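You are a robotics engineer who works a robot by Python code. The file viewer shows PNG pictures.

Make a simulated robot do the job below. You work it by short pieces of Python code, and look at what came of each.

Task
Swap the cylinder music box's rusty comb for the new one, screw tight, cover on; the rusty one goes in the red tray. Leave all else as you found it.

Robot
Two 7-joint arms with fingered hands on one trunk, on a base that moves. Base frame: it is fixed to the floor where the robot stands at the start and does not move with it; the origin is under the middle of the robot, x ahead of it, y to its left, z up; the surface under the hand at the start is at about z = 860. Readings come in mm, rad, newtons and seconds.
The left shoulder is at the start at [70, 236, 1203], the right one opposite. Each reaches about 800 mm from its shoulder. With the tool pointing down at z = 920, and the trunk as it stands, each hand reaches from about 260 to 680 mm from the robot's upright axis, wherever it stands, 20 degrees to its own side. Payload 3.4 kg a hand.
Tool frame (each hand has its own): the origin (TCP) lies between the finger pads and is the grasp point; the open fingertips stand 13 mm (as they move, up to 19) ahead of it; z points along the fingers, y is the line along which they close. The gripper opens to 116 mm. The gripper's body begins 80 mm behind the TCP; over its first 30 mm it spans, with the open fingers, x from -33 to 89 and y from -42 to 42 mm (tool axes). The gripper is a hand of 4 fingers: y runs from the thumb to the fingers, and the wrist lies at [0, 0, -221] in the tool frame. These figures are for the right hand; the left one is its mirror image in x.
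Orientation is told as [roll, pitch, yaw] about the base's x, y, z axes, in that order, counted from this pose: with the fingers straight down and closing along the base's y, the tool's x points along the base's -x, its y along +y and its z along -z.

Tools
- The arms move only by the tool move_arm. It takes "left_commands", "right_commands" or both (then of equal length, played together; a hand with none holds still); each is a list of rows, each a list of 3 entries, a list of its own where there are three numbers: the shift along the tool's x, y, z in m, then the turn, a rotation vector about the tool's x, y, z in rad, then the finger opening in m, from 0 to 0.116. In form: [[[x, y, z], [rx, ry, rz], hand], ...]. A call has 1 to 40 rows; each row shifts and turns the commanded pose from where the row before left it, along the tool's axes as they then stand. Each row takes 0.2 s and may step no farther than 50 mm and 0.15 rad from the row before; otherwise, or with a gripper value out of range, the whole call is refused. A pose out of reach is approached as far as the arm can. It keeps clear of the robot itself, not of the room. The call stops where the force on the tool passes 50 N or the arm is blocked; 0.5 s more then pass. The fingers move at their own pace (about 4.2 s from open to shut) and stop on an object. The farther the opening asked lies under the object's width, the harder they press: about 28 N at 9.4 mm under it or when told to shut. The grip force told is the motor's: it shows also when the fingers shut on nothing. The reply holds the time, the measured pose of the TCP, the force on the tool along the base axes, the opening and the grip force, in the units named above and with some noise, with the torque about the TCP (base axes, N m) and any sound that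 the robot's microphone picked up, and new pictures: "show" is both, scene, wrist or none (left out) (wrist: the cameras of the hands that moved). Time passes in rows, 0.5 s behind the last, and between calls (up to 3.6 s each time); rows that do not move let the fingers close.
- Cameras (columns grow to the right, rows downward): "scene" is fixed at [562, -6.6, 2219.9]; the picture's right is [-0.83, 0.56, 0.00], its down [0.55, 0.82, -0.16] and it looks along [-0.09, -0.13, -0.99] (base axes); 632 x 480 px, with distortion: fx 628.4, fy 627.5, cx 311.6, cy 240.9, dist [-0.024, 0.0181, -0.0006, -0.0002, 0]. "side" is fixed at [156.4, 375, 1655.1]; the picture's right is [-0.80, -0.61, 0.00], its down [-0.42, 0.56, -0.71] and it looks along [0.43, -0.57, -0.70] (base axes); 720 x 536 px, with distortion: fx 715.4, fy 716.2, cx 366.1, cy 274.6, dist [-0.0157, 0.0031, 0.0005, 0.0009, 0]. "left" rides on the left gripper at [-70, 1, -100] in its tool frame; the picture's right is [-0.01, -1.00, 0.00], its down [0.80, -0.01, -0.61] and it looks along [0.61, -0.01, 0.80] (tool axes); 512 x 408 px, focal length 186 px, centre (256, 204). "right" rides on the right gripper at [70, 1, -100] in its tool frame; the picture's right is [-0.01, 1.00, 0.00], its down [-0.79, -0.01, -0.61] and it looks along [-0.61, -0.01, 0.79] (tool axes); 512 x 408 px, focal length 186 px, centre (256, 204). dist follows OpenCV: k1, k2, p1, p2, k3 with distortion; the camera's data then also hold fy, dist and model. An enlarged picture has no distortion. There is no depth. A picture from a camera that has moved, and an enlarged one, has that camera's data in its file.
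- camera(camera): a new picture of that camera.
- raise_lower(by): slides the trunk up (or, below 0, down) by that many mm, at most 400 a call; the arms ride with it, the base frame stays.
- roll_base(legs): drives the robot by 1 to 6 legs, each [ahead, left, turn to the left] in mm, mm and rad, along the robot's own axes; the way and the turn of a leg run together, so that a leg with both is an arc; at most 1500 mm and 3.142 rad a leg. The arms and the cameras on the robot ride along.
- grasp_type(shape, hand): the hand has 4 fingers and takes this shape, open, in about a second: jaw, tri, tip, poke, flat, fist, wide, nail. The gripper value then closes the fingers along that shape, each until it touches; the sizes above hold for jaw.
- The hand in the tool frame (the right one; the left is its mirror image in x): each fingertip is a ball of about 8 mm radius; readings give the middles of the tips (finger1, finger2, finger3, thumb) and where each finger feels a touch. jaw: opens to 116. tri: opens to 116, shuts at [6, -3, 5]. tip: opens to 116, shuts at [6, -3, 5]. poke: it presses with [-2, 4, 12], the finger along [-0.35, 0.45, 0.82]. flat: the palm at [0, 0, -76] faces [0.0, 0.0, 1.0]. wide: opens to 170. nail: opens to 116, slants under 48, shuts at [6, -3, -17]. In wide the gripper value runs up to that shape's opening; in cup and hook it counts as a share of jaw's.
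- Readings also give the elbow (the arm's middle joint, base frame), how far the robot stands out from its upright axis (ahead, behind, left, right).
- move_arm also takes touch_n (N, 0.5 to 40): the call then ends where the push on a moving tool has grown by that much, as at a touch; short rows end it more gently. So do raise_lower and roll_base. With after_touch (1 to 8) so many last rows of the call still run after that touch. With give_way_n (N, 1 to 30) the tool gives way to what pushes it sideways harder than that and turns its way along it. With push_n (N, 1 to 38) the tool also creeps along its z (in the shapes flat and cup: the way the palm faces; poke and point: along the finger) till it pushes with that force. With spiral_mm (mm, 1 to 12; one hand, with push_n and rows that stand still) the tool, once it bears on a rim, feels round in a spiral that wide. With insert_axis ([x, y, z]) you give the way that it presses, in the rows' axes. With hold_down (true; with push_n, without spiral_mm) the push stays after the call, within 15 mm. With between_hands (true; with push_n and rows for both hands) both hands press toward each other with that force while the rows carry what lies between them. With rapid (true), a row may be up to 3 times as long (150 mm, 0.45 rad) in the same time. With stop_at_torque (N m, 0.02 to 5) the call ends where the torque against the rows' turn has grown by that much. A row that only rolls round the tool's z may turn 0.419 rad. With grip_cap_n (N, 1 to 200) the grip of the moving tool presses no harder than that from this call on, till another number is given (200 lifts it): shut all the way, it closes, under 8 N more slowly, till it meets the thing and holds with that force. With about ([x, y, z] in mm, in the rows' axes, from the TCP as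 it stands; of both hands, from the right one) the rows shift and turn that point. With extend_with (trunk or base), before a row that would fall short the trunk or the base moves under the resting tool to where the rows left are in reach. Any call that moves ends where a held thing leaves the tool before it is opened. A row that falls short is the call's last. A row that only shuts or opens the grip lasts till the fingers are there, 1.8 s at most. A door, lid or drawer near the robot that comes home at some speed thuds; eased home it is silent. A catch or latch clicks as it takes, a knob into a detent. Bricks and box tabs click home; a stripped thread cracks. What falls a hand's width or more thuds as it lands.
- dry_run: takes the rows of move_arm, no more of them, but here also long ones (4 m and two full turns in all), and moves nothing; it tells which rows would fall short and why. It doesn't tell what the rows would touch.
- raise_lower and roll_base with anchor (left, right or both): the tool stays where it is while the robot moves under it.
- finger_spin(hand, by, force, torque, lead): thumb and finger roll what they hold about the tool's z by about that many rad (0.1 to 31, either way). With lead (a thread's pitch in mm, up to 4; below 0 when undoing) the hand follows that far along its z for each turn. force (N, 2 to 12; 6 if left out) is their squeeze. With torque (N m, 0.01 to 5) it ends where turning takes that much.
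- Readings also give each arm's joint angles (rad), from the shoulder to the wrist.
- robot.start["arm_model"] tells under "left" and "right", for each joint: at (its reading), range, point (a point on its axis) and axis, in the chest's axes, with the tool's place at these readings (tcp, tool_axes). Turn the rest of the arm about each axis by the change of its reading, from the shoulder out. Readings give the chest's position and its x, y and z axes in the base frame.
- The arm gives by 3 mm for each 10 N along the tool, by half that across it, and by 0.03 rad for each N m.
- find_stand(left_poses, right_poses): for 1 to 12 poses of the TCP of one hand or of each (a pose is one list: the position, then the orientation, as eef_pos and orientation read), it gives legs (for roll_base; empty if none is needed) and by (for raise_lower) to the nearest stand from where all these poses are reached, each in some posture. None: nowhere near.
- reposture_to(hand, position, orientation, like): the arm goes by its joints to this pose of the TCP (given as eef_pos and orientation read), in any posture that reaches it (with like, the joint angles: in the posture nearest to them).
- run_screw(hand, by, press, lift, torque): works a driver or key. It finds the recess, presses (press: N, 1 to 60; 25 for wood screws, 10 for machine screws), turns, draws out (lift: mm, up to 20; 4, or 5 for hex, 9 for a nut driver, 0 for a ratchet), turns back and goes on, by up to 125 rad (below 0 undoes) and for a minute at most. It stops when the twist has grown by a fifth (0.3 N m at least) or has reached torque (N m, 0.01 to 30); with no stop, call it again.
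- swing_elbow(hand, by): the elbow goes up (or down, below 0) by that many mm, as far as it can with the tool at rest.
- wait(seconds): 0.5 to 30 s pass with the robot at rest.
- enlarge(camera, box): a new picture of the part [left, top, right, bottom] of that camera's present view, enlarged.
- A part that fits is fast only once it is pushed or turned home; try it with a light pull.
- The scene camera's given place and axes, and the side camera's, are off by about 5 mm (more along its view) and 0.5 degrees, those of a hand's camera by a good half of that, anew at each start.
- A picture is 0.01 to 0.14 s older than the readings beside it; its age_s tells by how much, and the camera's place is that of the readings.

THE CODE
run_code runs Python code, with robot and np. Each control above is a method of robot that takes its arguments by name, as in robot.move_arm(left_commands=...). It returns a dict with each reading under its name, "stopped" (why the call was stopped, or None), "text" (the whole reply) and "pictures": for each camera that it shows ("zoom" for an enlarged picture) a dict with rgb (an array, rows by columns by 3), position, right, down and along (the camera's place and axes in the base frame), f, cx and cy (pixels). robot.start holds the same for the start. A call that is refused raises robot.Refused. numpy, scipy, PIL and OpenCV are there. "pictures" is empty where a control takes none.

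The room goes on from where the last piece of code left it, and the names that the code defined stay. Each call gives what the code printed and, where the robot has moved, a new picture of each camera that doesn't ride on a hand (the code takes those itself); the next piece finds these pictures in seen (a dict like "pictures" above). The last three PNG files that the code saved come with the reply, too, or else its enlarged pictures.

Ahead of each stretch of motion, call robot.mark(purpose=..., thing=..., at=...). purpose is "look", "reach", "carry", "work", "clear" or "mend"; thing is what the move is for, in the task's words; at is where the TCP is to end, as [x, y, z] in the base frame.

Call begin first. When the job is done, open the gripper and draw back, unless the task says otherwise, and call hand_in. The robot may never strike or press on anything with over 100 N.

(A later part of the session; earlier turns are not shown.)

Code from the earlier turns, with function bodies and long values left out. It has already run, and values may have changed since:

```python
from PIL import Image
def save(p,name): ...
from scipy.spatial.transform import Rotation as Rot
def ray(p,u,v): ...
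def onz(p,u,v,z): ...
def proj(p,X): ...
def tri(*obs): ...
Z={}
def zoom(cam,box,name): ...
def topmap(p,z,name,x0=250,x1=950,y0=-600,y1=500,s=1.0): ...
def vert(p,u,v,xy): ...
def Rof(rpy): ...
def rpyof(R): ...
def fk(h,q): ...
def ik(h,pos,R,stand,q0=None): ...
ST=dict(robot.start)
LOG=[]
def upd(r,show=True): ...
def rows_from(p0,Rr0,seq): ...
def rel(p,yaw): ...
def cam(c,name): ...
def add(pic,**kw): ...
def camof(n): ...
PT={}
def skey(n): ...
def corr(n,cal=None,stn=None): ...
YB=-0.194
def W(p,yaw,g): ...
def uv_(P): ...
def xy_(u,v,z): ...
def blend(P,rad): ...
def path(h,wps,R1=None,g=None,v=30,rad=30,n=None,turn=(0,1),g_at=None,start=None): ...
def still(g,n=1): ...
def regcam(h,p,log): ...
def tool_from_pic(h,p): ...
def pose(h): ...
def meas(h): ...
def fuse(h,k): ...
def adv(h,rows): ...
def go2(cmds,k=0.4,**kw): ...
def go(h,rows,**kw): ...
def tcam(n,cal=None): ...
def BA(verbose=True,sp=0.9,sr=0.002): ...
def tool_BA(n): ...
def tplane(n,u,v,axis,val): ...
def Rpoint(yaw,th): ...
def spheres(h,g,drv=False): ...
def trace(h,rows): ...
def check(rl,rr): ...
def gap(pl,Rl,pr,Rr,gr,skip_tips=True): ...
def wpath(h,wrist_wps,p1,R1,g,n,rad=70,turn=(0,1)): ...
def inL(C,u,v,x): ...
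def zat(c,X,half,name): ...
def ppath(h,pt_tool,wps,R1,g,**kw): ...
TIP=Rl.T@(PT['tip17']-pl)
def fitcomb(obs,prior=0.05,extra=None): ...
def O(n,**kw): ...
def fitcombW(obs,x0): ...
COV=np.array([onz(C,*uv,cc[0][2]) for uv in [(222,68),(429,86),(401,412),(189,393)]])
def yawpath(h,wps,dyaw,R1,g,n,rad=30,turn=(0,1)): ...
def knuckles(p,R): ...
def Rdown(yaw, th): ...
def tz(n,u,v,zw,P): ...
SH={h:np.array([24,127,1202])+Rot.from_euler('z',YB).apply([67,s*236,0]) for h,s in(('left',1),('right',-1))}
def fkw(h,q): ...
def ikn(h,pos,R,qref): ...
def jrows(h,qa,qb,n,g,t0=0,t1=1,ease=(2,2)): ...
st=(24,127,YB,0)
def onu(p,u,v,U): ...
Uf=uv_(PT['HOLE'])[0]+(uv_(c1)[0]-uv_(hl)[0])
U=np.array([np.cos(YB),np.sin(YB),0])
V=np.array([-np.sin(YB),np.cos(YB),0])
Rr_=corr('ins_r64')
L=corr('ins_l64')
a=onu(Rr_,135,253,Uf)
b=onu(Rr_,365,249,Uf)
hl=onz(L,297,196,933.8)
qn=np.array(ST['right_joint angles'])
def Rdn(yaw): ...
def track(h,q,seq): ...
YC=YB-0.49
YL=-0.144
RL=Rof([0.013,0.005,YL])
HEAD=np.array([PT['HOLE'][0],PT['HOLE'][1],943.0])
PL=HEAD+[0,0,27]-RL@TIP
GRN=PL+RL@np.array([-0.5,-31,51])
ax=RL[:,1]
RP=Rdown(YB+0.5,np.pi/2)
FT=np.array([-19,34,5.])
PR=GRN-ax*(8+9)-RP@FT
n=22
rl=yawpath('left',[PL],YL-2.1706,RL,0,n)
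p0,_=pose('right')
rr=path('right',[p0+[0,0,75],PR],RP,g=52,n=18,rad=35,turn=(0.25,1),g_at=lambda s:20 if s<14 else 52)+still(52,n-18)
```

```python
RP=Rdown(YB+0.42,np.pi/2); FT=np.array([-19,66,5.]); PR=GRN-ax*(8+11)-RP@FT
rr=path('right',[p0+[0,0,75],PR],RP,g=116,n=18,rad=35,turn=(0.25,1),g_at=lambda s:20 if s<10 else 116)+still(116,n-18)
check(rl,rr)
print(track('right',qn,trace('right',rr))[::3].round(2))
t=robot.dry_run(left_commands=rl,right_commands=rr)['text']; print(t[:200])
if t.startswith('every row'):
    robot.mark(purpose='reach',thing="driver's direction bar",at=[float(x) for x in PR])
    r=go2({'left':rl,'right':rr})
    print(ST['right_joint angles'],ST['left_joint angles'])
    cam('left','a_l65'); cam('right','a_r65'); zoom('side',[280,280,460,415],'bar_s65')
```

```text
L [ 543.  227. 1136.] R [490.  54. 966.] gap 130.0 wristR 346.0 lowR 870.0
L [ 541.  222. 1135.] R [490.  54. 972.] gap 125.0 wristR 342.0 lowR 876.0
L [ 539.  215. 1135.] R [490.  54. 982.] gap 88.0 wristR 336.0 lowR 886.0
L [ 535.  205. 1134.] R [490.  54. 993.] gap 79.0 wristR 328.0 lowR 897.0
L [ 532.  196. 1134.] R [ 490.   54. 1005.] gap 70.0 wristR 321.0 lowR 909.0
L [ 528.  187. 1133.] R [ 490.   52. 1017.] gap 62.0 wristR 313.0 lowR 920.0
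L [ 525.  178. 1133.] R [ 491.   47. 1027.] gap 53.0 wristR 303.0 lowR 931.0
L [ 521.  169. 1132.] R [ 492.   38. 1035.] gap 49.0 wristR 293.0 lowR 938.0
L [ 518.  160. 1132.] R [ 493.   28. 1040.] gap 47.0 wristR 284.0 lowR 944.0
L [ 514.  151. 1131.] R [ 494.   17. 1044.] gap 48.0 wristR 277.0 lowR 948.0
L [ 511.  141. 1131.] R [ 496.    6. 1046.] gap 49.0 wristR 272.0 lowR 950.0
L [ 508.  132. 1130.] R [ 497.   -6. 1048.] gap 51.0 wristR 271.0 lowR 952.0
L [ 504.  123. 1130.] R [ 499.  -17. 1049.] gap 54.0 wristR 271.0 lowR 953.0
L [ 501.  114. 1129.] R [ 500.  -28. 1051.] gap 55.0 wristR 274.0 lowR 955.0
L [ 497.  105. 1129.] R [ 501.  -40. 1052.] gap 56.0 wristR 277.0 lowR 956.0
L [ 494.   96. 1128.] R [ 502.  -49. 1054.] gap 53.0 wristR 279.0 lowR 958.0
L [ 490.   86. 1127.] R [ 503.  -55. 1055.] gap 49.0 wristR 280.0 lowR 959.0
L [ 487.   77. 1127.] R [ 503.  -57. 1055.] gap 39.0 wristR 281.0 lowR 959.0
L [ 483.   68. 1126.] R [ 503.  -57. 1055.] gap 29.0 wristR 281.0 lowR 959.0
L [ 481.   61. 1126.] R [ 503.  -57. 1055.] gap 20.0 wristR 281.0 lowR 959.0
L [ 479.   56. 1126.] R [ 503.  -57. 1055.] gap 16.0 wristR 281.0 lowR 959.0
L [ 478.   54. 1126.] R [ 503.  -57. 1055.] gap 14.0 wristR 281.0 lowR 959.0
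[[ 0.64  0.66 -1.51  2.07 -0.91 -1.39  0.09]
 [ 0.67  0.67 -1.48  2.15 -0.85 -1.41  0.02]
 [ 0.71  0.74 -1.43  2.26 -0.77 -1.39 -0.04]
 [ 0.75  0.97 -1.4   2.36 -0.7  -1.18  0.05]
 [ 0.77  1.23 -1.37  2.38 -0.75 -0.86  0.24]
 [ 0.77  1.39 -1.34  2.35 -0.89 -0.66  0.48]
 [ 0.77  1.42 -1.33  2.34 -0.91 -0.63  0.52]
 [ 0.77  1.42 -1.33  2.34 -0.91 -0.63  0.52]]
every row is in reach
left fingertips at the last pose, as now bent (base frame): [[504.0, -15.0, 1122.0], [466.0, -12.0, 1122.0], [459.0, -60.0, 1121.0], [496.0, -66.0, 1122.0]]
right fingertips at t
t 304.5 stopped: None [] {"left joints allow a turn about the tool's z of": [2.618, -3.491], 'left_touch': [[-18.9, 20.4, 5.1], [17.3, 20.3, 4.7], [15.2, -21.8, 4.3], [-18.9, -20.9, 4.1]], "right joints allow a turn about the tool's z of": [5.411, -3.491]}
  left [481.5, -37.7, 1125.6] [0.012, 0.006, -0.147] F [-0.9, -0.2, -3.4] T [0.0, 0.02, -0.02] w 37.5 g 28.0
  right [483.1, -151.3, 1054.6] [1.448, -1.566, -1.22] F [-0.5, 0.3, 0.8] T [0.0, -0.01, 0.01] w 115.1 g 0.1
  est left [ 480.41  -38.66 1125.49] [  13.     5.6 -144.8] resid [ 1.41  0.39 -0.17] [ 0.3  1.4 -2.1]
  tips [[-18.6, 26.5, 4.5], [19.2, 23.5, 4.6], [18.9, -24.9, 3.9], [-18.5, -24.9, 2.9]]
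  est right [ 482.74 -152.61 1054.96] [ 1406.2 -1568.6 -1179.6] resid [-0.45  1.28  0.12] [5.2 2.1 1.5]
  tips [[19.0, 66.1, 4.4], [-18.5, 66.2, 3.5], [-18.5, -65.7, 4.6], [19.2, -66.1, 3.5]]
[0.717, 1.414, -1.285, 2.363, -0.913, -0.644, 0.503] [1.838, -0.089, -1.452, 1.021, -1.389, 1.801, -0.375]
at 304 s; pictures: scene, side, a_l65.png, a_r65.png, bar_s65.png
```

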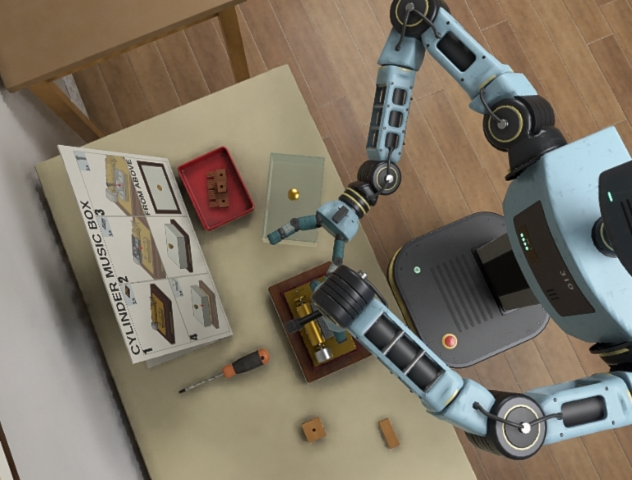

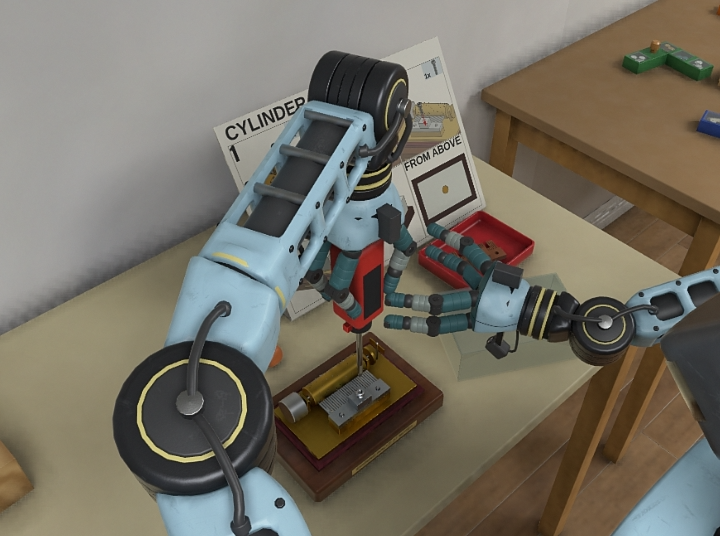

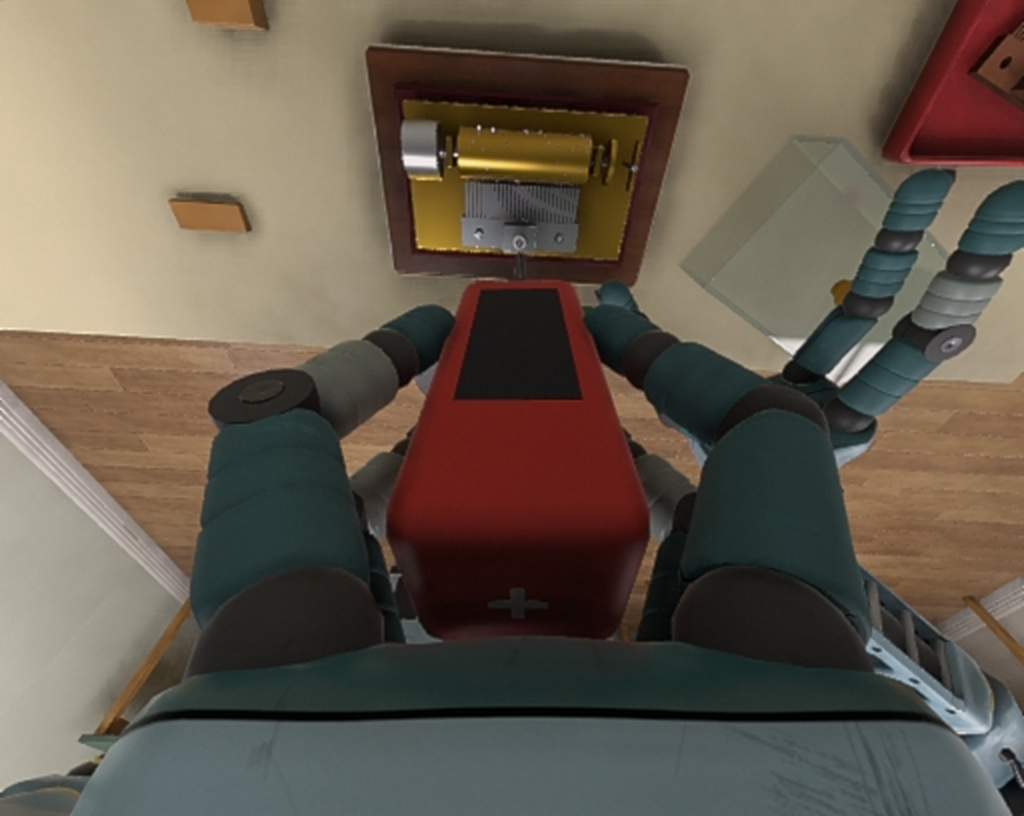

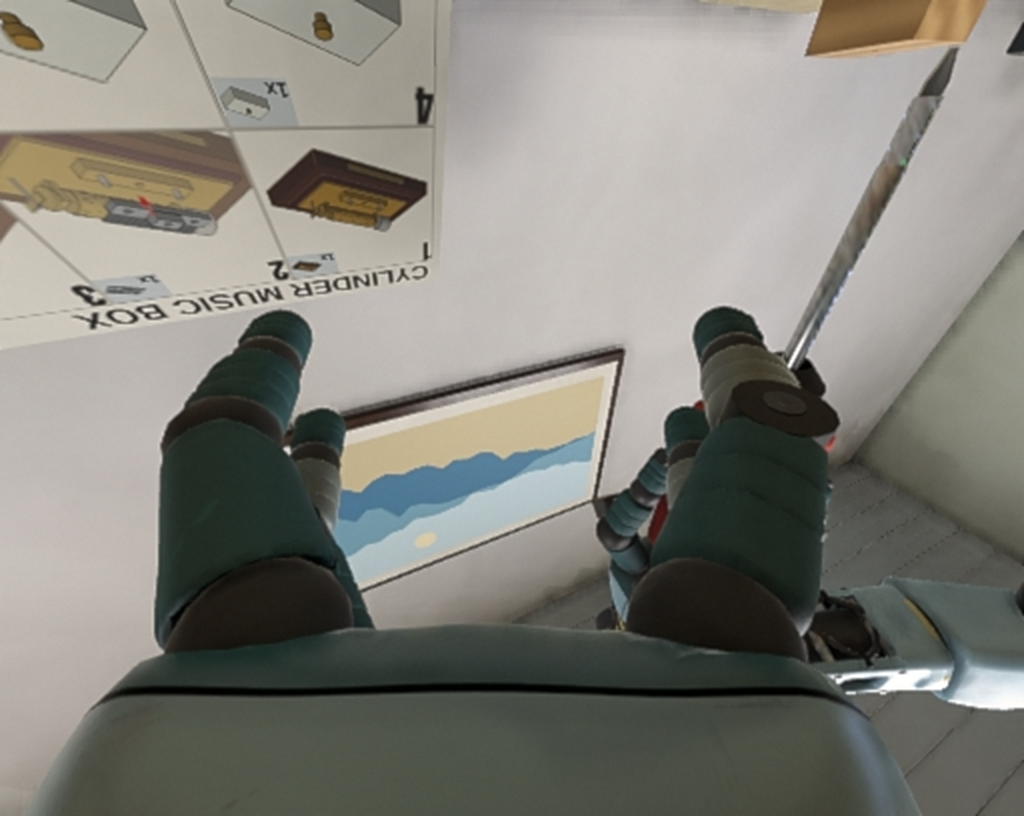

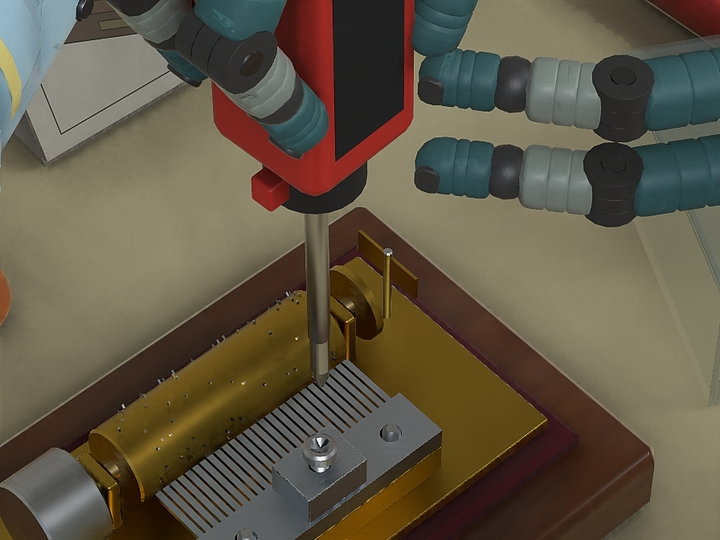

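```python
S=corr('bar_s65'); pl,Rl=pose('left'); pr,Rq=pose('right')
for nm,X in (('red end',pl+Rl@[0,21,51]),('green end',pl+Rl@[0,-31,51]),('tip',pl+Rl@TIP),('f2',pr+Rq@[-18.5,66.2,3.5]),('f1',pr+Rq@[19,66.1,4.4]),('head',HEAD)): print(nm,proj(S,X),Rl.T@(X-pl))
o,d=ray(S,262,195); o=Rl.T@(o-pl); d=Rl.T@d
for y in(19,21,23,25): print(o+d*(y-o[1])/d[1])
print(proj(corr('a_r65'),pl+Rl@TIP)*2, proj(corr('a_r65'),pl+Rl@[0,21,51])*2)
zoom('side',[325,285,415,352],'bar_s66')
```

```text
red end [259.58 198.68] [-0. 21. 51.]
green end [395.06 102.73] [  0. -31.  51.]
tip [317.15 390.23] [ -1.5   -2.03 155.54]
f2 [447.04  72.63] [  1.7  -50.16  51.25]
f1 [440.99 160.52] [  0.66 -50.35  88.74]
head [319.25 444.63] [ -1.2   -2.62 182.47]
[-1.25 19.   52.08]
[ 0.95 21.   48.79]
[ 3.15 23.   45.51]
[ 5.35 25.   42.23]
[964.48  30.37] [817.57 383.87]
at 304 s; pictures: bar_s66.png
```

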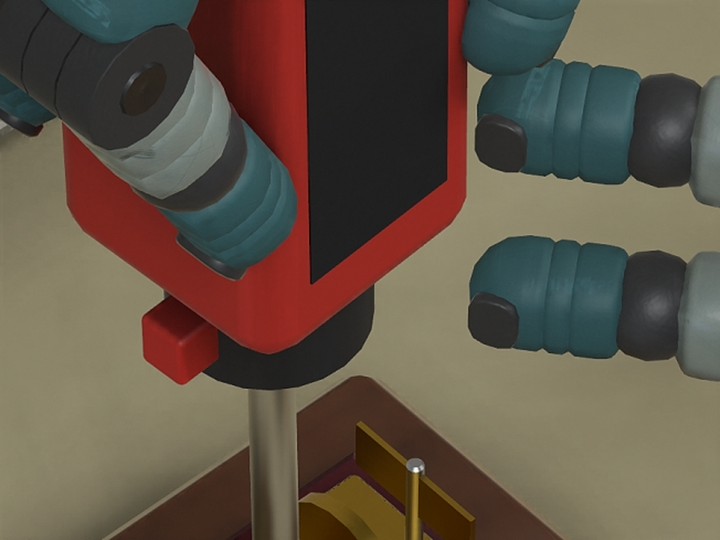

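```python
pr,Rq=pose('right'); pl,Rl=pose('left')
ys=[3,7,10,12,14,16,18,20,21.5,23]
seq=[(pr+Rl@np.array([-1.2*min(1,y/7),y,0.3]),Rq,116) for y in ys]
robot.mark(purpose='work',thing="driver's direction bar",at=[float(x) for x in seq[-1][0]])
r=go('right',rows_from(pr,Rq,seq),touch_n=6)
print(r.get('heard'))
zoom('side',[280,280,460,415],'bar_s67')
```

```text
t 307.1 stopped: None [] {'right_touch': [None, [-19.3, 71.1, 11.4], None, None], 'heard': 'click', 'left_touch': [[-19.2, 20.0, 3.5], [15.9, 20.6, 3.8], [15.2, -22.3, 3.3], [-19.7, -20.5, 4.0]], "right joints allow a turn about the tool's z of": [5.411, -3.491]}
  left [481.6, -37.3, 1125.7] [0.02, 0.005, -0.145] F [-0.2, 2.9, -2.4] T [0.1, 0.01, 0.01] w 37.5 g 28.2
  right [486.8, -130.5, 1053.7] [1.538, -1.563, -1.309] F [-0.1, -2.3, -0.6] T [0.04, -0.02, 0.01] w 115.0 g 0.0
  est right [ 487.04 -130.45 1054.72] [ 1497.5 -1566.3 -1269.8] resid [-0.53 -1.08 -0.57] [5.6 1.2 3. ]
  tips [[19.0, 66.1, 4.4], [-19.0, 63.1, 4.4], [-18.5, -65.7, 4.6], [19.2, -66.1, 3.5]]
click
at 307 s; pictures: scene, side, bar_s67.png
```

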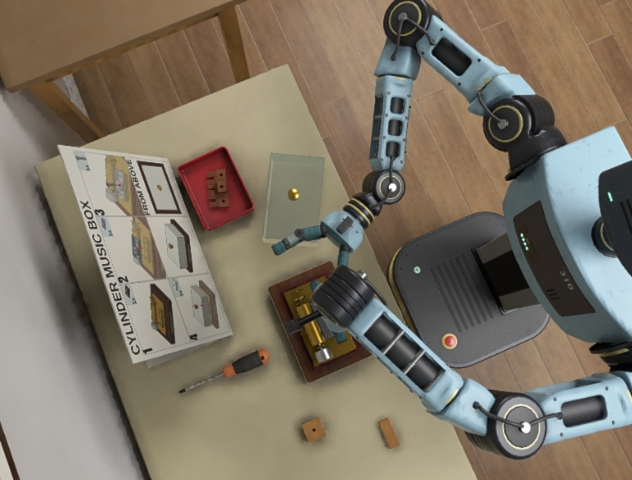

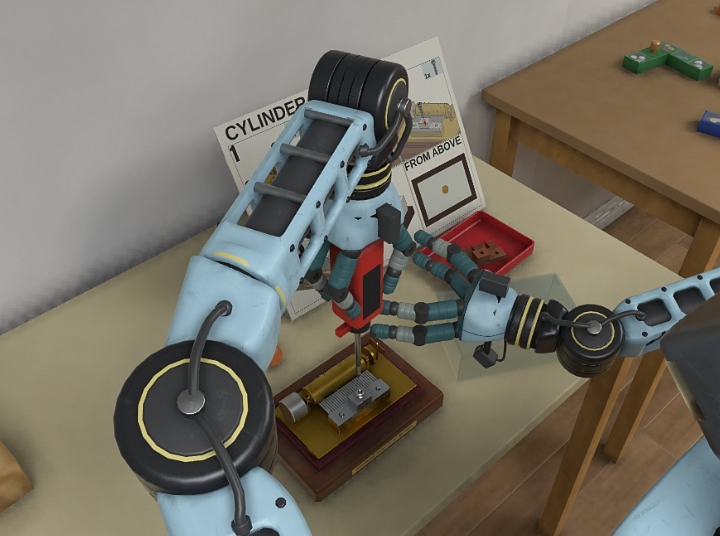

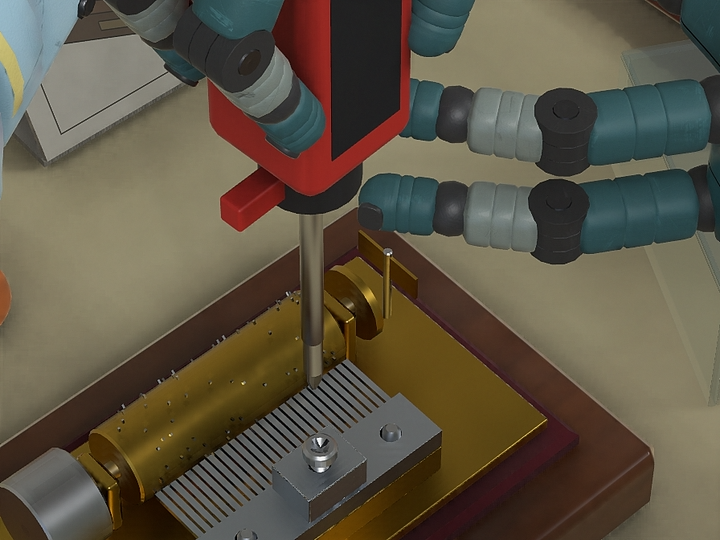

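```python
S=corr('bar_s65'); L=corr('a_l65')
Image.fromarray(Z['a_l65']['rgb']).crop((240,105,280,145)).resize((800,800),Image.BICUBIC).save('c.png')
Image.fromarray(Z['bar_s65']['rgb']).crop((270,370,370,470)).resize((800,800),Image.BICUBIC).save('c2.png')
print([(l['t'],l.get('right_ft_force'),l.get('right_mean force'),l.get('right_gripper_width')) for l in LOG[:14]])
print(COV)
```

```text
[(2.0, [0.3, -0.2, 0.4], None, 115.9), (2.9, [0.0, -0.1, 0.5], None, 115.9), (7.0, [0.4, 0.3, -0.2], None, 115.9), (9.6, [-0.1, 0.6, 0.2], None, 45.3), (10.8, [0.0, -1.0, 0.0], None, 32.7), (12.7, [0.8, 0.2, 0.4], [0.06, 0.04, 0.09], 19.0), (15.3, [0.6, 0.5, -1.9], None, 17.7), (19.1, [0.2, 0.0, -0.3], None, 11.9), (23.0, [0.1, -0.2, -0.3], None, 11.1), (25.4, [0.3, -0.1, -0.5], None, 11.1), (27.1, [0.8, 0.6, 0.4], [0.04, 0.04, -0.03], 11.1), (29.5, [0.5, 0.3, -0.3], None, 11.1), (35.4, [0.8, 0.3, 0.2], None, 76.7), (37.5, [0.7, 0.2, 0.1], None, 76.7)]
[[ 392.58 -400.22  918.88]
 [ 302.16 -325.94  918.88]
 [ 420.44 -181.3   918.88]
 [ 510.77 -255.72  918.88]]
at 307 s; pictures: c.png, c2.png
```

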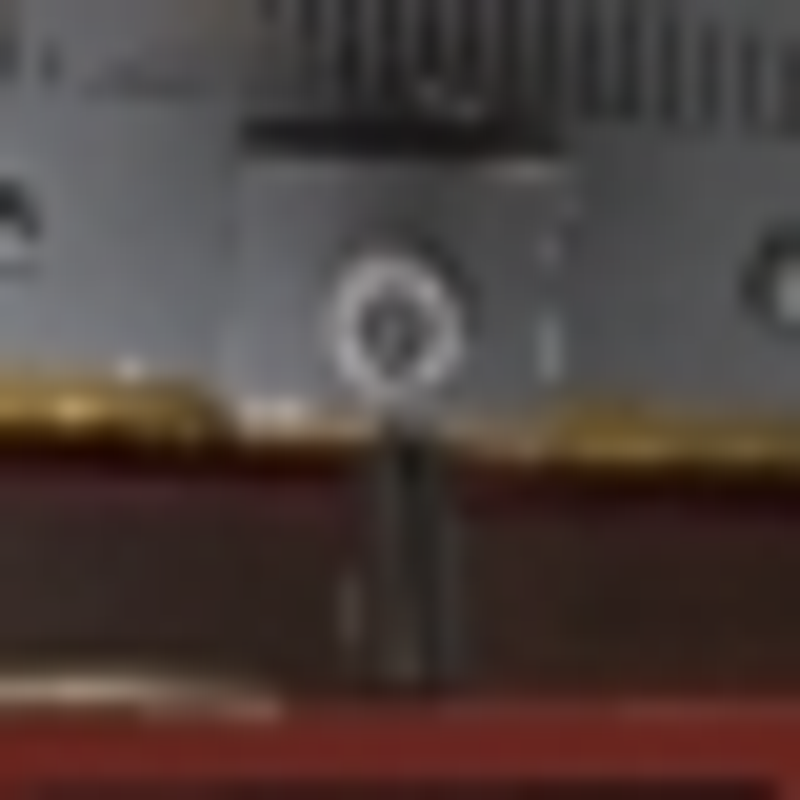

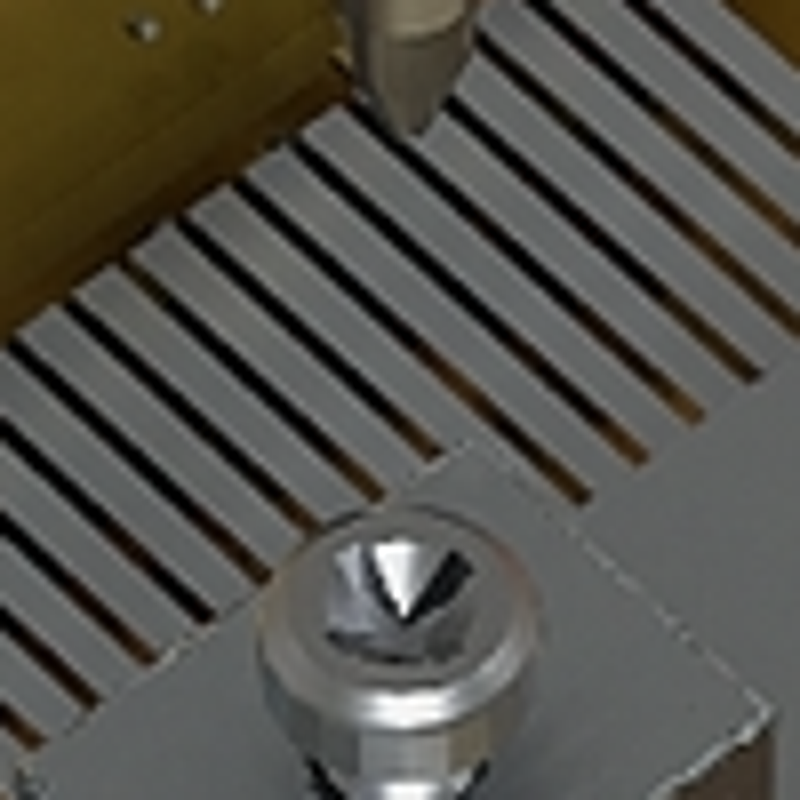

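```python
T,e1=tri((S,321,386.5),(L,259.75,125.75)); Hh,e2=tri((S,320,444.75),(L,259.25,121)); print(uv_(T),uv_(Hh),uv_(T)-uv_(Hh),e1,e2)
dl=Hh-T+[0,0,5.5]; print(dl)
CC=COV.mean(0); e=(COV[2]-COV[1]+COV[3]-COV[0]); YCv=np.arctan2(e[1],e[0]); print(CC,uv_(CC),YCv)
RC=Rdn(YCv); PC=np.array([CC[0],CC[1],1000.])-RC@[6,0,0]
pr,Rq=pose('right'); w0=pr-221*Rq[:,2]
n=24
rr=wpath('right',[w0-40*V+8*U,w0-60*V+110*U+[0,0,60]],PC,RC,116,n,rad=40,turn=(0.1,1))
pl,Rl=pose('left')
rl=still(0,5)+path('left',[pl+dl],RL,g=0,n=8); rl+=still(0,n-len(rl))
check(rl,rr); print(track('right',np.array(ST['right_joint angles']),trace('right',rr))[::2].round(2))
print(max(np.linalg.norm(x[1]) for x in rr)); print(robot.dry_run(left_commands=rl,right_commands=rr)['text'][:300])
```

```text
[480.22  53.68 969.77] [479.48  54.57 942.35] [ 0.74 -0.9  27.42] [0.86, 0.86] [0.59, 0.59]
[ -0.55   1.02 -21.92]
[ 406.49 -290.8   918.88] [ 454.92 -206.98  918.88] 0.8852617136900647
L [ 479.   55. 1125.] R [ 503.  -36. 1055.] gap -6.0 wristR 279.0 lowR 959.0
L [ 479.   55. 1125.] R [ 505.  -42. 1055.] gap -0.0 wristR 280.0 lowR 959.0
L [ 479.   55. 1125.] R [ 509.  -52. 1056.] gap 10.0 wristR 284.0 lowR 960.0
L [ 479.   55. 1125.] R [ 516.  -61. 1059.] gap 21.0 wristR 290.0 lowR 963.0
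L [ 479.   55. 1125.] R [ 524.  -68. 1059.] gap 29.0 wristR 297.0 lowR 965.0
L [ 479.   55. 1125.] R [ 532.  -71. 1054.] gap 34.0 wristR 304.0 lowR 965.0
L [ 479.   55. 1123.] R [ 539.  -72. 1046.] gap 37.0 wristR 311.0 lowR 964.0
L [ 479.   55. 1119.] R [ 545.  -72. 1035.] gap 40.0 wristR 319.0 lowR 962.0
L [ 478.   55. 1115.] R [ 548.  -72. 1021.] gap 44.0 wristR 327.0 lowR 959.0
L [ 478.   55. 1110.] R [ 549.  -74. 1006.] gap 49.0 wristR 335.0 lowR 957.0
L [ 478.   55. 1106.] R [547. -77. 990.] gap 58.0 wristR 342.0 lowR 955.0
L [ 478.   56. 1104.] R [541. -83. 976.] gap 69.0 wristR 349.0 lowR 940.0
L [ 478.   56. 1104.] R [533. -92. 963.] gap 79.0 wristR 356.0 lowR 929.0
L [ 478.   56. 1104.] R [ 523. -103.  954.] gap 89.0 wristR 363.0 lowR 921.0
L [ 478.   56. 1104.] R [ 511. -117.  948.] gap 102.0 wristR 368.0 lowR 917.0
L [ 478.   56. 1104.] R [ 498. -131.  947.] gap 107.0 wristR 373.0 lowR 918.0
L [ 478.   56. 1104.] R [ 485. -146.  949.] gap 111.0 wristR 377.0 lowR 924.0
L [ 478.   56. 1104.] R [ 473. -161.  955.] gap 115.0 wristR 381.0 lowR 932.0
L [ 478.   56. 1104.] R [ 464. -174.  962.] gap 118.0 wristR 385.0 lowR 943.0
L [ 478.   56. 1104.] R [ 458. -186.  972.] gap 121.0 wristR 390.0 lowR 955.0
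L [ 478.   56. 1104.] R [ 455. -195.  983.] gap 122.0 wristR 395.0 lowR 968.0
L [ 478.   56. 1104.] R [ 455. -200.  992.] gap 123.0 wristR 400.0 lowR 978.0
L [ 478.   56. 1104.] R [ 457. -201.  998.] gap 124.0 wristR 403.0 lowR 984.0
L [ 478.   56. 1104.] R [ 458. -202. 1000.] gap 124.0 wristR 403.0 lowR 986.0
[[ 0.73  1.34 -1.28  2.35 -0.84 -0.66  0.41]
 [ 0.73  1.38 -1.27  2.33 -0.88 -0.62  0.48]
 [ 0.76  1.41 -1.25  2.28 -0.85 -0.53  0.51]
 [ 0.85  1.4  -1.28  2.22 -0.62 -0.4   0.31]
 [ 1.14  1.38 -1.51  2.16 -0.05 -0.3  -0.22]
 [ 1.53  1.33 -1.87  2.09  0.73 -0.32 -0.96]
 [ 1.65  1.29 -1.94  2.03  1.27 -0.52 -1.49]
 [ 1.71  1.27 -1.94  1.98  1.48 -0.79 -1.73]
 [ 1.77  1.25 -1.94  1.94  1.57 -1.06 -1.86]
 [ 1.83  1.23 -1.94  1.9   1.63 -1.29 -1.95]
 [ 1.88  1.21 -1.93  1.86  1.66 -1.45 -2.02]
 [ 1.9   1.19 -1.92  1.82  1.68 -1.51 -2.05]]
0.1326142570570259
every row is in reach
left fingertips at the last pose, as now bent (base frame): [[503.0, -14.0, 1100.0], [465.0, -11.0, 1100.0], [458.0, -59.0, 1099.0], [496.0, -65.0, 1100.0]]
right fingertips at the last pose, as now bent (base frame): [[348.0, -259.0, 995.0], [374.0, -232.0, 995.0], [474.0, -31
at 307 s; pictures: scene, side
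```

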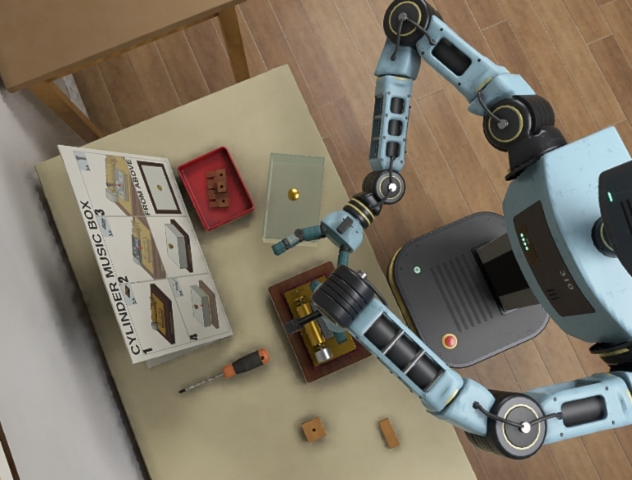

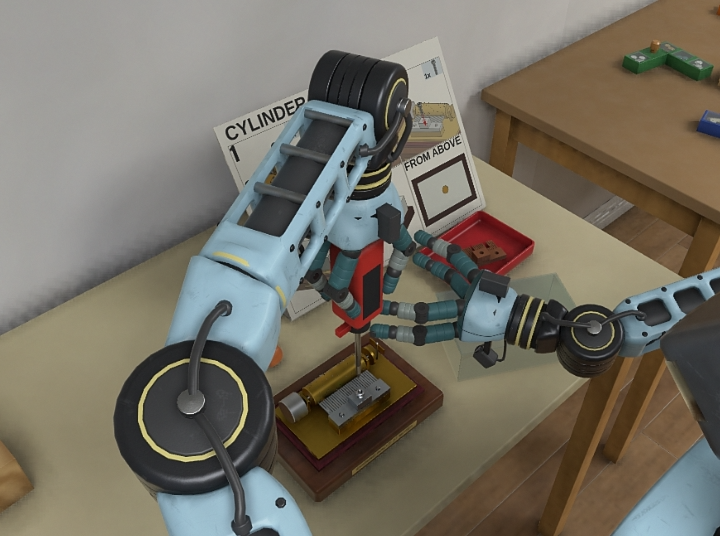

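```python
qa=np.array(ST['right_joint angles']); qb=ikn('right',PC,RC,np.array([1.35,1.19,-1.25,1.83,1.5,-1.7,-2.05])); print(qb.round(2))
n=24
tr=trace('right',jrows('right',qa,qb,n-2,116,ease=(3,3))); tr=[(pr,Rq,116)]*2+tr
ep=PC-tr[-1][0]; eR=Rot.from_matrix(RC@tr[-1][1].T).as_rotvec()
seq=[]
for i,(p,R,g) in enumerate(tr):
    t=(i+1)/n; s=t*t*(3-2*t)
    back=np.interp(i+1,[0,1,2,3,4,6,9,14,20,24],[0,4,12,21,29,40,45,32,6,0])
    p=p+ep*s-V*back; p[2]=pr[2]+(PC[2]-pr[2])*s
    seq.append((p,Rot.from_rotvec(eR*s).as_matrix()@R,116))
rr=rows_from(pr,Rq,seq)
check(rl,rr); print(track('right',qa,trace('right',rr))[::2].round(2))
print(max(np.linalg.norm(x[1]) for x in rr)); print(robot.dry_run(left_commands=rl,right_commands=rr)['text'][:300])
```

```text
[ 1.35  1.19 -1.25  1.82  1.52 -1.7  -2.04]
L [ 479.   55. 1125.] R [ 503.  -38. 1054.] gap -5.0 wristR 279.0 lowR 958.0
L [ 479.   55. 1125.] R [ 503.  -46. 1054.] gap 3.0 wristR 280.0 lowR 958.0
L [ 479.   55. 1125.] R [ 506.  -59. 1052.] gap 16.0 wristR 282.0 lowR 957.0
L [ 479.   55. 1125.] R [ 516.  -79. 1051.] gap 36.0 wristR 288.0 lowR 957.0
L [ 479.   55. 1125.] R [ 530. -104. 1049.] gap 60.0 wristR 295.0 lowR 958.0
L [ 479.   55. 1125.] R [ 545. -133. 1046.] gap 86.0 wristR 303.0 lowR 960.0
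L [ 479.   55. 1123.] R [ 557. -159. 1043.] gap 110.0 wristR 309.0 lowR 964.0
L [ 479.   55. 1119.] R [ 566. -183. 1041.] gap 129.0 wristR 316.0 lowR 969.0
L [ 478.   55. 1115.] R [ 572. -206. 1037.] gap 148.0 wristR 323.0 lowR 975.0
L [ 478.   55. 1110.] R [ 575. -224. 1034.] gap 145.0 wristR 328.0 lowR 981.0
L [ 478.   55. 1106.] R [ 575. -239. 1031.] gap 140.0 wristR 334.0 lowR 975.0
L [ 478.   56. 1104.] R [ 573. -251. 1027.] gap 136.0 wristR 340.0 lowR 969.0
L [ 478.   56. 1104.] R [ 568. -261. 1024.] gap 134.0 wristR 346.0 lowR 964.0
L [ 478.   56. 1104.] R [ 562. -268. 1021.] gap 134.0 wristR 352.0 lowR 961.0
L [ 478.   56. 1104.] R [ 553. -269. 1017.] gap 133.0 wristR 359.0 lowR 959.0
L [ 478.   56. 1104.] R [ 543. -268. 1014.] gap 134.0 wristR 365.0 lowR 959.0
L [ 478.   56. 1104.] R [ 532. -264. 1011.] gap 135.0 wristR 372.0 lowR 960.0
L [ 478.   56. 1104.] R [ 519. -256. 1009.] gap 137.0 wristR 378.0 lowR 963.0
L [ 478.   56. 1104.] R [ 506. -246. 1006.] gap 139.0 wristR 384.0 lowR 967.0
L [ 478.   56. 1104.] R [ 493. -234. 1004.] gap 140.0 wristR 390.0 lowR 972.0
L [ 478.   56. 1104.] R [ 479. -223. 1002.] gap 138.0 wristR 396.0 lowR 977.0
L [ 478.   56. 1104.] R [ 467. -212. 1001.] gap 132.0 wristR 401.0 lowR 982.0
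L [ 478.   56. 1104.] R [ 460. -205. 1000.] gap 126.0 wristR 403.0 lowR 985.0
L [ 478.   56. 1104.] R [ 458. -202. 1000.] gap 124.0 wristR 403.0 lowR 986.0
[[ 0.73  1.35 -1.28  2.35 -0.84 -0.66  0.42]
 [ 0.72  1.4  -1.28  2.34 -0.89 -0.64  0.49]
 [ 0.75  1.43 -1.27  2.29 -0.74 -0.67  0.35]
 [ 0.83  1.43 -1.26  2.23 -0.43 -0.73  0.04]
 [ 0.91  1.43 -1.25  2.18 -0.11 -0.82 -0.29]
 [ 1.    1.4  -1.24  2.13  0.19 -0.96 -0.62]
 [ 1.08  1.36 -1.23  2.08  0.46 -1.12 -0.92]
 [ 1.15  1.32 -1.21  2.02  0.7  -1.28 -1.19]
 [ 1.21  1.28 -1.19  1.96  0.92 -1.45 -1.43]
 [ 1.25  1.23 -1.18  1.91  1.13 -1.58 -1.65]
 [ 1.27  1.2  -1.16  1.85  1.34 -1.68 -1.87]
 [ 1.26  1.18 -1.15  1.82  1.48 -1.73 -2.03]]
0.15237713737050165
every row is in reach
left fingertips at the last pose, as now bent (base frame): [[503.0, -14.0, 1100.0], [465.0, -11.0, 1100.0], [458.0, -59.0, 1099.0], [496.0, -65.0, 1100.0]]
right fingertips at the last pose, as now bent (base frame): [[348.0, -259.0, 995.0], [374.0, -232.0, 995.0], [474.0, -31
at 307 s; pictures: scene, side
```

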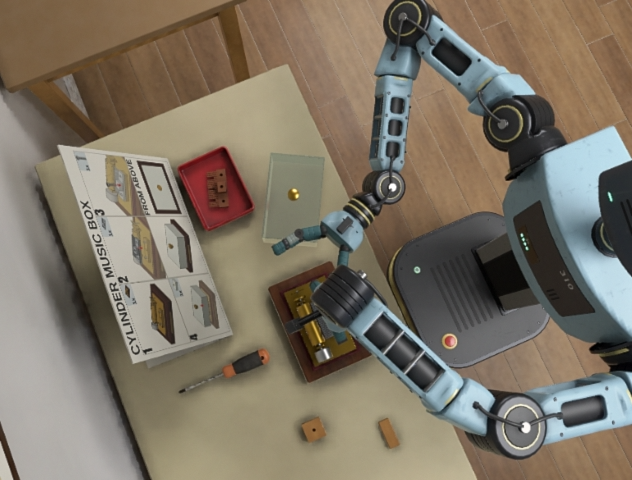

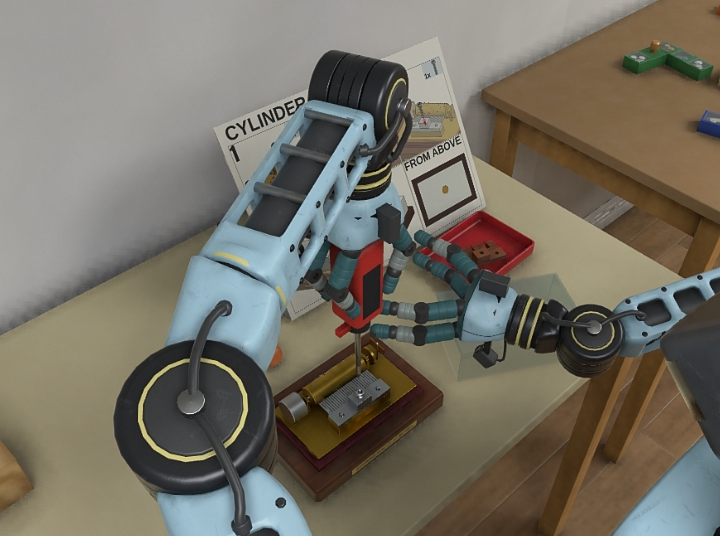

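```python
n=26
tr=trace('right',jrows('right',qa,qb,n-1,116,ease=(3,3))); tr=[(pr,Rq,116)]+tr
ep=PC-tr[-1][0]; eR=Rot.from_matrix(RC@tr[-1][1].T).as_rotvec(); seq=[]
for i,(p,R,g) in enumerate(tr):
    t=(i+1)/n; s=t*t*(3-2*t)
    back=np.interp(i+1,[0,1,2,3,4,6,10,15,20,26],[0,4,10,15,17,12,-8,-18,-14,0]); inn=22*np.sin(np.pi*np.clip((t-0.15)/0.85,0,1))**2
    p=p+ep*s-V*back-U*inn; p[2]=pr[2]+(PC[2]-pr[2])*s**1.5
    seq.append((p,Rot.from_rotvec(eR*s).as_matrix()@R,116))
rr=rows_from(pr,Rq,seq)
rl=still(0,5)+path('left',[pl+dl],RL,g=0,n=8); rl+=still(0,n-len(rl))
check(rl,rr); mx=max(np.linalg.norm(x[1]) for x in rr); t=robot.dry_run(left_commands=rl,right_commands=rr)['text']; print(mx,t[:100])
if mx<0.15 and t.startswith('every'):
    robot.mark(purpose='reach',thing='screw (with the driver)',at=[float(x) for x in pl+dl])
    r=go2({'left':rl,'right':rr}); print(ST['right_joint angles'])
    zoom('side',[315,355,405,422],'bit_s68'); zoom('left',[230,98,290,146],'bit_l68'); cam('right','a_r68')
```

```text
L [ 479.   55. 1125.] R [ 503.  -38. 1055.] gap -5.0 wristR 278.0 lowR 959.0
L [ 479.   55. 1125.] R [ 506.  -47. 1055.] gap 5.0 wristR 280.0 lowR 959.0
L [ 479.   55. 1125.] R [ 514.  -63. 1054.] gap 20.0 wristR 283.0 lowR 960.0
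L [ 479.   55. 1125.] R [ 527.  -82. 1054.] gap 38.0 wristR 288.0 lowR 962.0
L [ 479.   55. 1125.] R [ 540. -100. 1053.] gap 53.0 wristR 293.0 lowR 966.0
L [ 479.   55. 1125.] R [ 550. -118. 1052.] gap 70.0 wristR 296.0 lowR 969.0
L [ 479.   55. 1123.] R [ 557. -133. 1051.] gap 85.0 wristR 299.0 lowR 974.0
L [ 479.   55. 1119.] R [ 561. -147. 1049.] gap 97.0 wristR 301.0 lowR 979.0
L [ 478.   55. 1115.] R [ 563. -161. 1047.] gap 100.0 wristR 302.0 lowR 985.0
L [ 478.   55. 1110.] R [ 562. -173. 1044.] gap 103.0 wristR 304.0 lowR 991.0
L [ 478.   55. 1106.] R [ 560. -186. 1042.] gap 104.0 wristR 306.0 lowR 986.0
L [ 478.   56. 1104.] R [ 556. -198. 1039.] gap 101.0 wristR 309.0 lowR 981.0
L [ 478.   56. 1104.] R [ 550. -207. 1035.] gap 100.0 wristR 313.0 lowR 976.0
L [ 478.   56. 1104.] R [ 544. -215. 1032.] gap 99.0 wristR 317.0 lowR 972.0
L [ 478.   56. 1104.] R [ 537. -220. 1028.] gap 98.0 wristR 323.0 lowR 969.0
L [ 478.   56. 1104.] R [ 530. -225. 1025.] gap 101.0 wristR 330.0 lowR 967.0
L [ 478.   56. 1104.] R [ 523. -228. 1021.] gap 105.0 wristR 338.0 lowR 966.0
L [ 478.   56. 1104.] R [ 515. -229. 1017.] gap 108.0 wristR 346.0 lowR 966.0
L [ 478.   56. 1104.] R [ 507. -228. 1014.] gap 113.0 wristR 355.0 lowR 967.0
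L [ 478.   56. 1104.] R [ 499. -224. 1011.] gap 117.0 wristR 364.0 lowR 969.0
L [ 478.   56. 1104.] R [ 490. -221. 1008.] gap 123.0 wristR 374.0 lowR 972.0
L [ 478.   56. 1104.] R [ 482. -216. 1005.] gap 128.0 wristR 383.0 lowR 975.0
L [ 478.   56. 1104.] R [ 472. -209. 1003.] gap 126.0 wristR 391.0 lowR 979.0
L [ 478.   56. 1104.] R [ 464. -204. 1001.] gap 123.0 wristR 398.0 lowR 983.0
L [ 478.   56. 1104.] R [ 459. -201. 1000.] gap 122.0 wristR 402.0 lowR 985.0
L [ 478.   56. 1104.] R [ 458. -202. 1000.] gap 124.0 wristR 403.0 lowR 986.0
0.133122841359942 every row is in reach
left fingertips at the last pose, as now bent (base frame): [[503.0, -14.0, 11
t 312.9 stopped: None [] {"left joints allow a turn about the tool's z of": [2.618, -3.316], 'left_touch': [[-18.8, 20.8, 3.7], [15.7, 20.1, 4.0], [14.2, -21.8, 3.7], [-19.1, -21.1, 4.0]], "right joints allow a turn about the tool's z of": [4.887, -0.873]}
  left [481.2, -36.1, 1103.9] [0.012, 0.007, -0.147] F [0.1, 0.3, -2.9] T [0.0, 0.02, -0.01] w 37.5 g 28.3
  right [409.9, -283.8, 999.0] [-0.004, 0.001, 0.888] F [1.1, -0.8, 0.9] T [0.0, 0.0, -0.01] w 115.3 g 0.1
  est left [ 480.33  -37.27 1103.72] [  12.8    5.8 -145.1] resid [1.18 0.94 0.38] [-0.3  2.1 -2.7]
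  tips [[-18.6, 26.5, 4.5], [19.2, 23.5, 4.6], [18.9, -24.9, 3.9], [-18.5, -24.9, 2.9]]
  est right [ 410.14 -285.2   999.76] [ -1.4   0.2 886.2] resid [-0.37  2.38 -0.6 ] [-2.6 -2.4  2.4]
  tips [[19.0, 66.1, 4.4], [-19.0, 65.8, 5.4], [-18.5, -65.7, 4.6], [19.2, -66.1, 3.5]]
[1.318, 1.197, -1.211, 1.855, 1.511, -1.712, -2.019]
at 313 s; pictures: scene, side, bit_s68.png, bit_l68.png, a_r68.png
```

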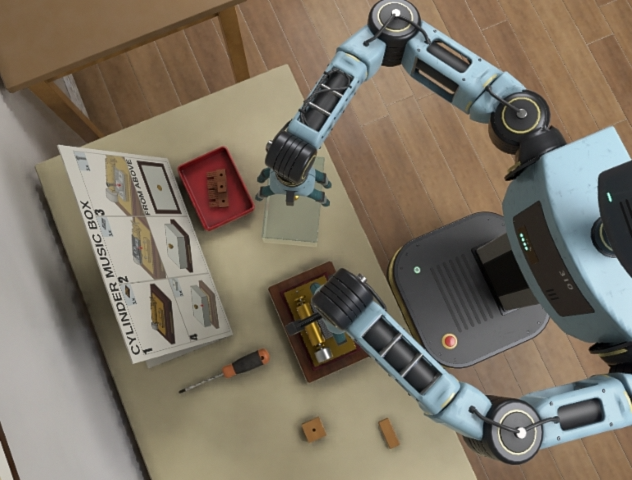

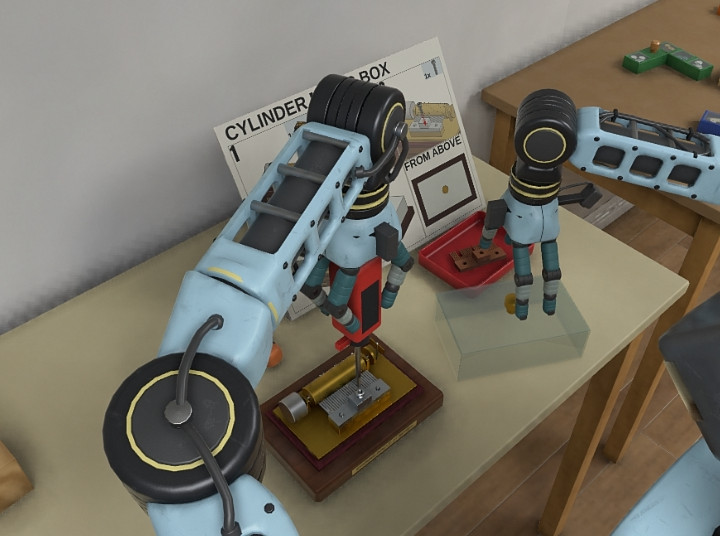

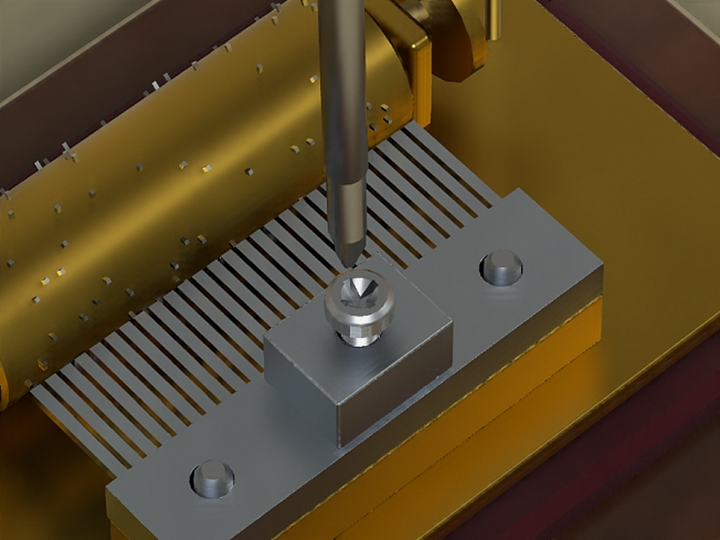

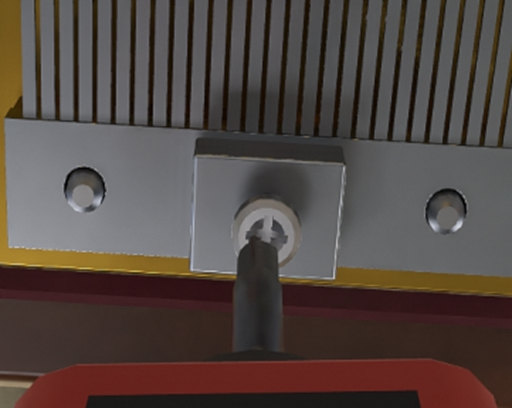

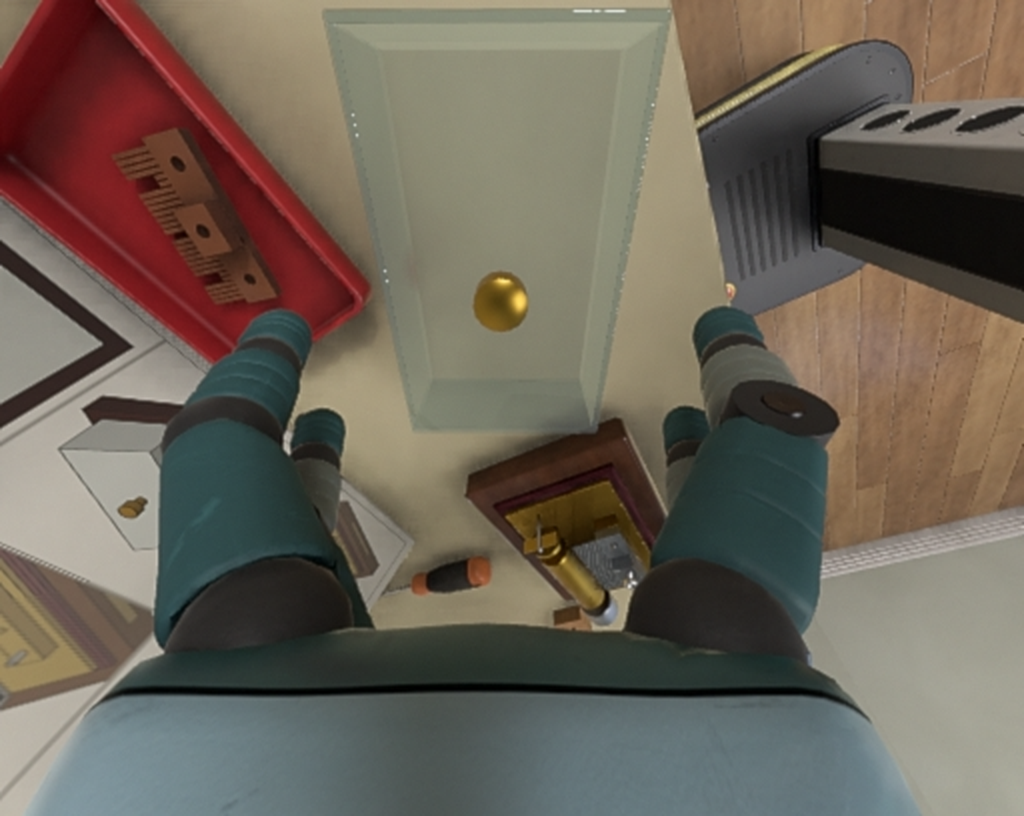

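```python
S=corr('bit_s68'); L=corr('bit_l68')
T,e1=tri((S,349,266),(L,258,238)); Hh,e2=tri((S,359,294),(L,267,235)); print(uv_(T),uv_(Hh),uv_(T)-uv_(Hh),e1,e2)
print([l['text'] for l in LOG if 'turned' in l][-1][:1500])
```

```text
[480.1   55.42 949.36] [478.93  54.14 942.41] [1.17 1.29 6.95] [0.02, 0.02] [0.28, 0.28]
t: 156.5
left_eef_pos: [484.0, -39.8, 1133.9]
left_orientation: [0.029, -0.001, 2.171]
left_ft_force: [-0.1, -0.3, -2.6]
left_mean force: [0.13, 0.26, -3.25]
left_torque: [-0.03, -0.02, 0.0]
left_gripper_width: 37.8
left_grasp_force: 27.4
left_shape: jaw
left_fingertips: [[-18.6, 26.5, 4.5], [19.2, 23.5, 4.6], [18.9, -24.9, 3.9], [-18.5, -24.9, 2.9]]
left_touch: [[-18.9, 21.3, 4.1], [17.5, 19.3, 3.6], [15.4, -22.4, 3.9], [-19.0, -21.3, 4.4]]
left_joint angles: [1.977, 0.094, -1.482, 1.625, -1.14, 1.646, 2.365]
left_elbow: [517.8, 265.8, 1313.0]
right_eef_pos: [438.8, -229.1, 1030.2]
right_orientation: [-0.001, -0.001, 2.948]
right_ft_force: [0.1, 0.3, -0.4]
right_mean force: [-0.1, 0.09, -0.05]
right_torque: [0.02, -0.01, 0.0]
right_gripper_width: 41.6
right_grasp_force: 0.0
right_shape: tri
right_fingertips: [[18.4, 28.9, 4.1], [-19.0, 29.0, 4.5], [-18.8, -28.4, 4.4], [18.5, -28.9, 5.4]]
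right_joint angles: [2.044, 1.393, -1.869, 2.368, -1.396, 1.628, -0.6]
right_elbow: [198.8, -418.6, 1231.3]
trunk travel left (down, up): [-710.0, 230.0]
robot x, y, heading: [160.3, 97.9, -0.195]
stands out: [434.0, 263.0, 298.0, 568.0]
chest position: [160.1, 97.5, 1203.1]
chest axes: [[0.9813, -0.1924, -0.0025], [0.1924, 0.9813, 0.0015], [0.0022, -0.0019, 1.0]]
turned: 0.0
stopped: nothing hangs on the bit
at 313 s; pictures: none, as the robot has not moved
```

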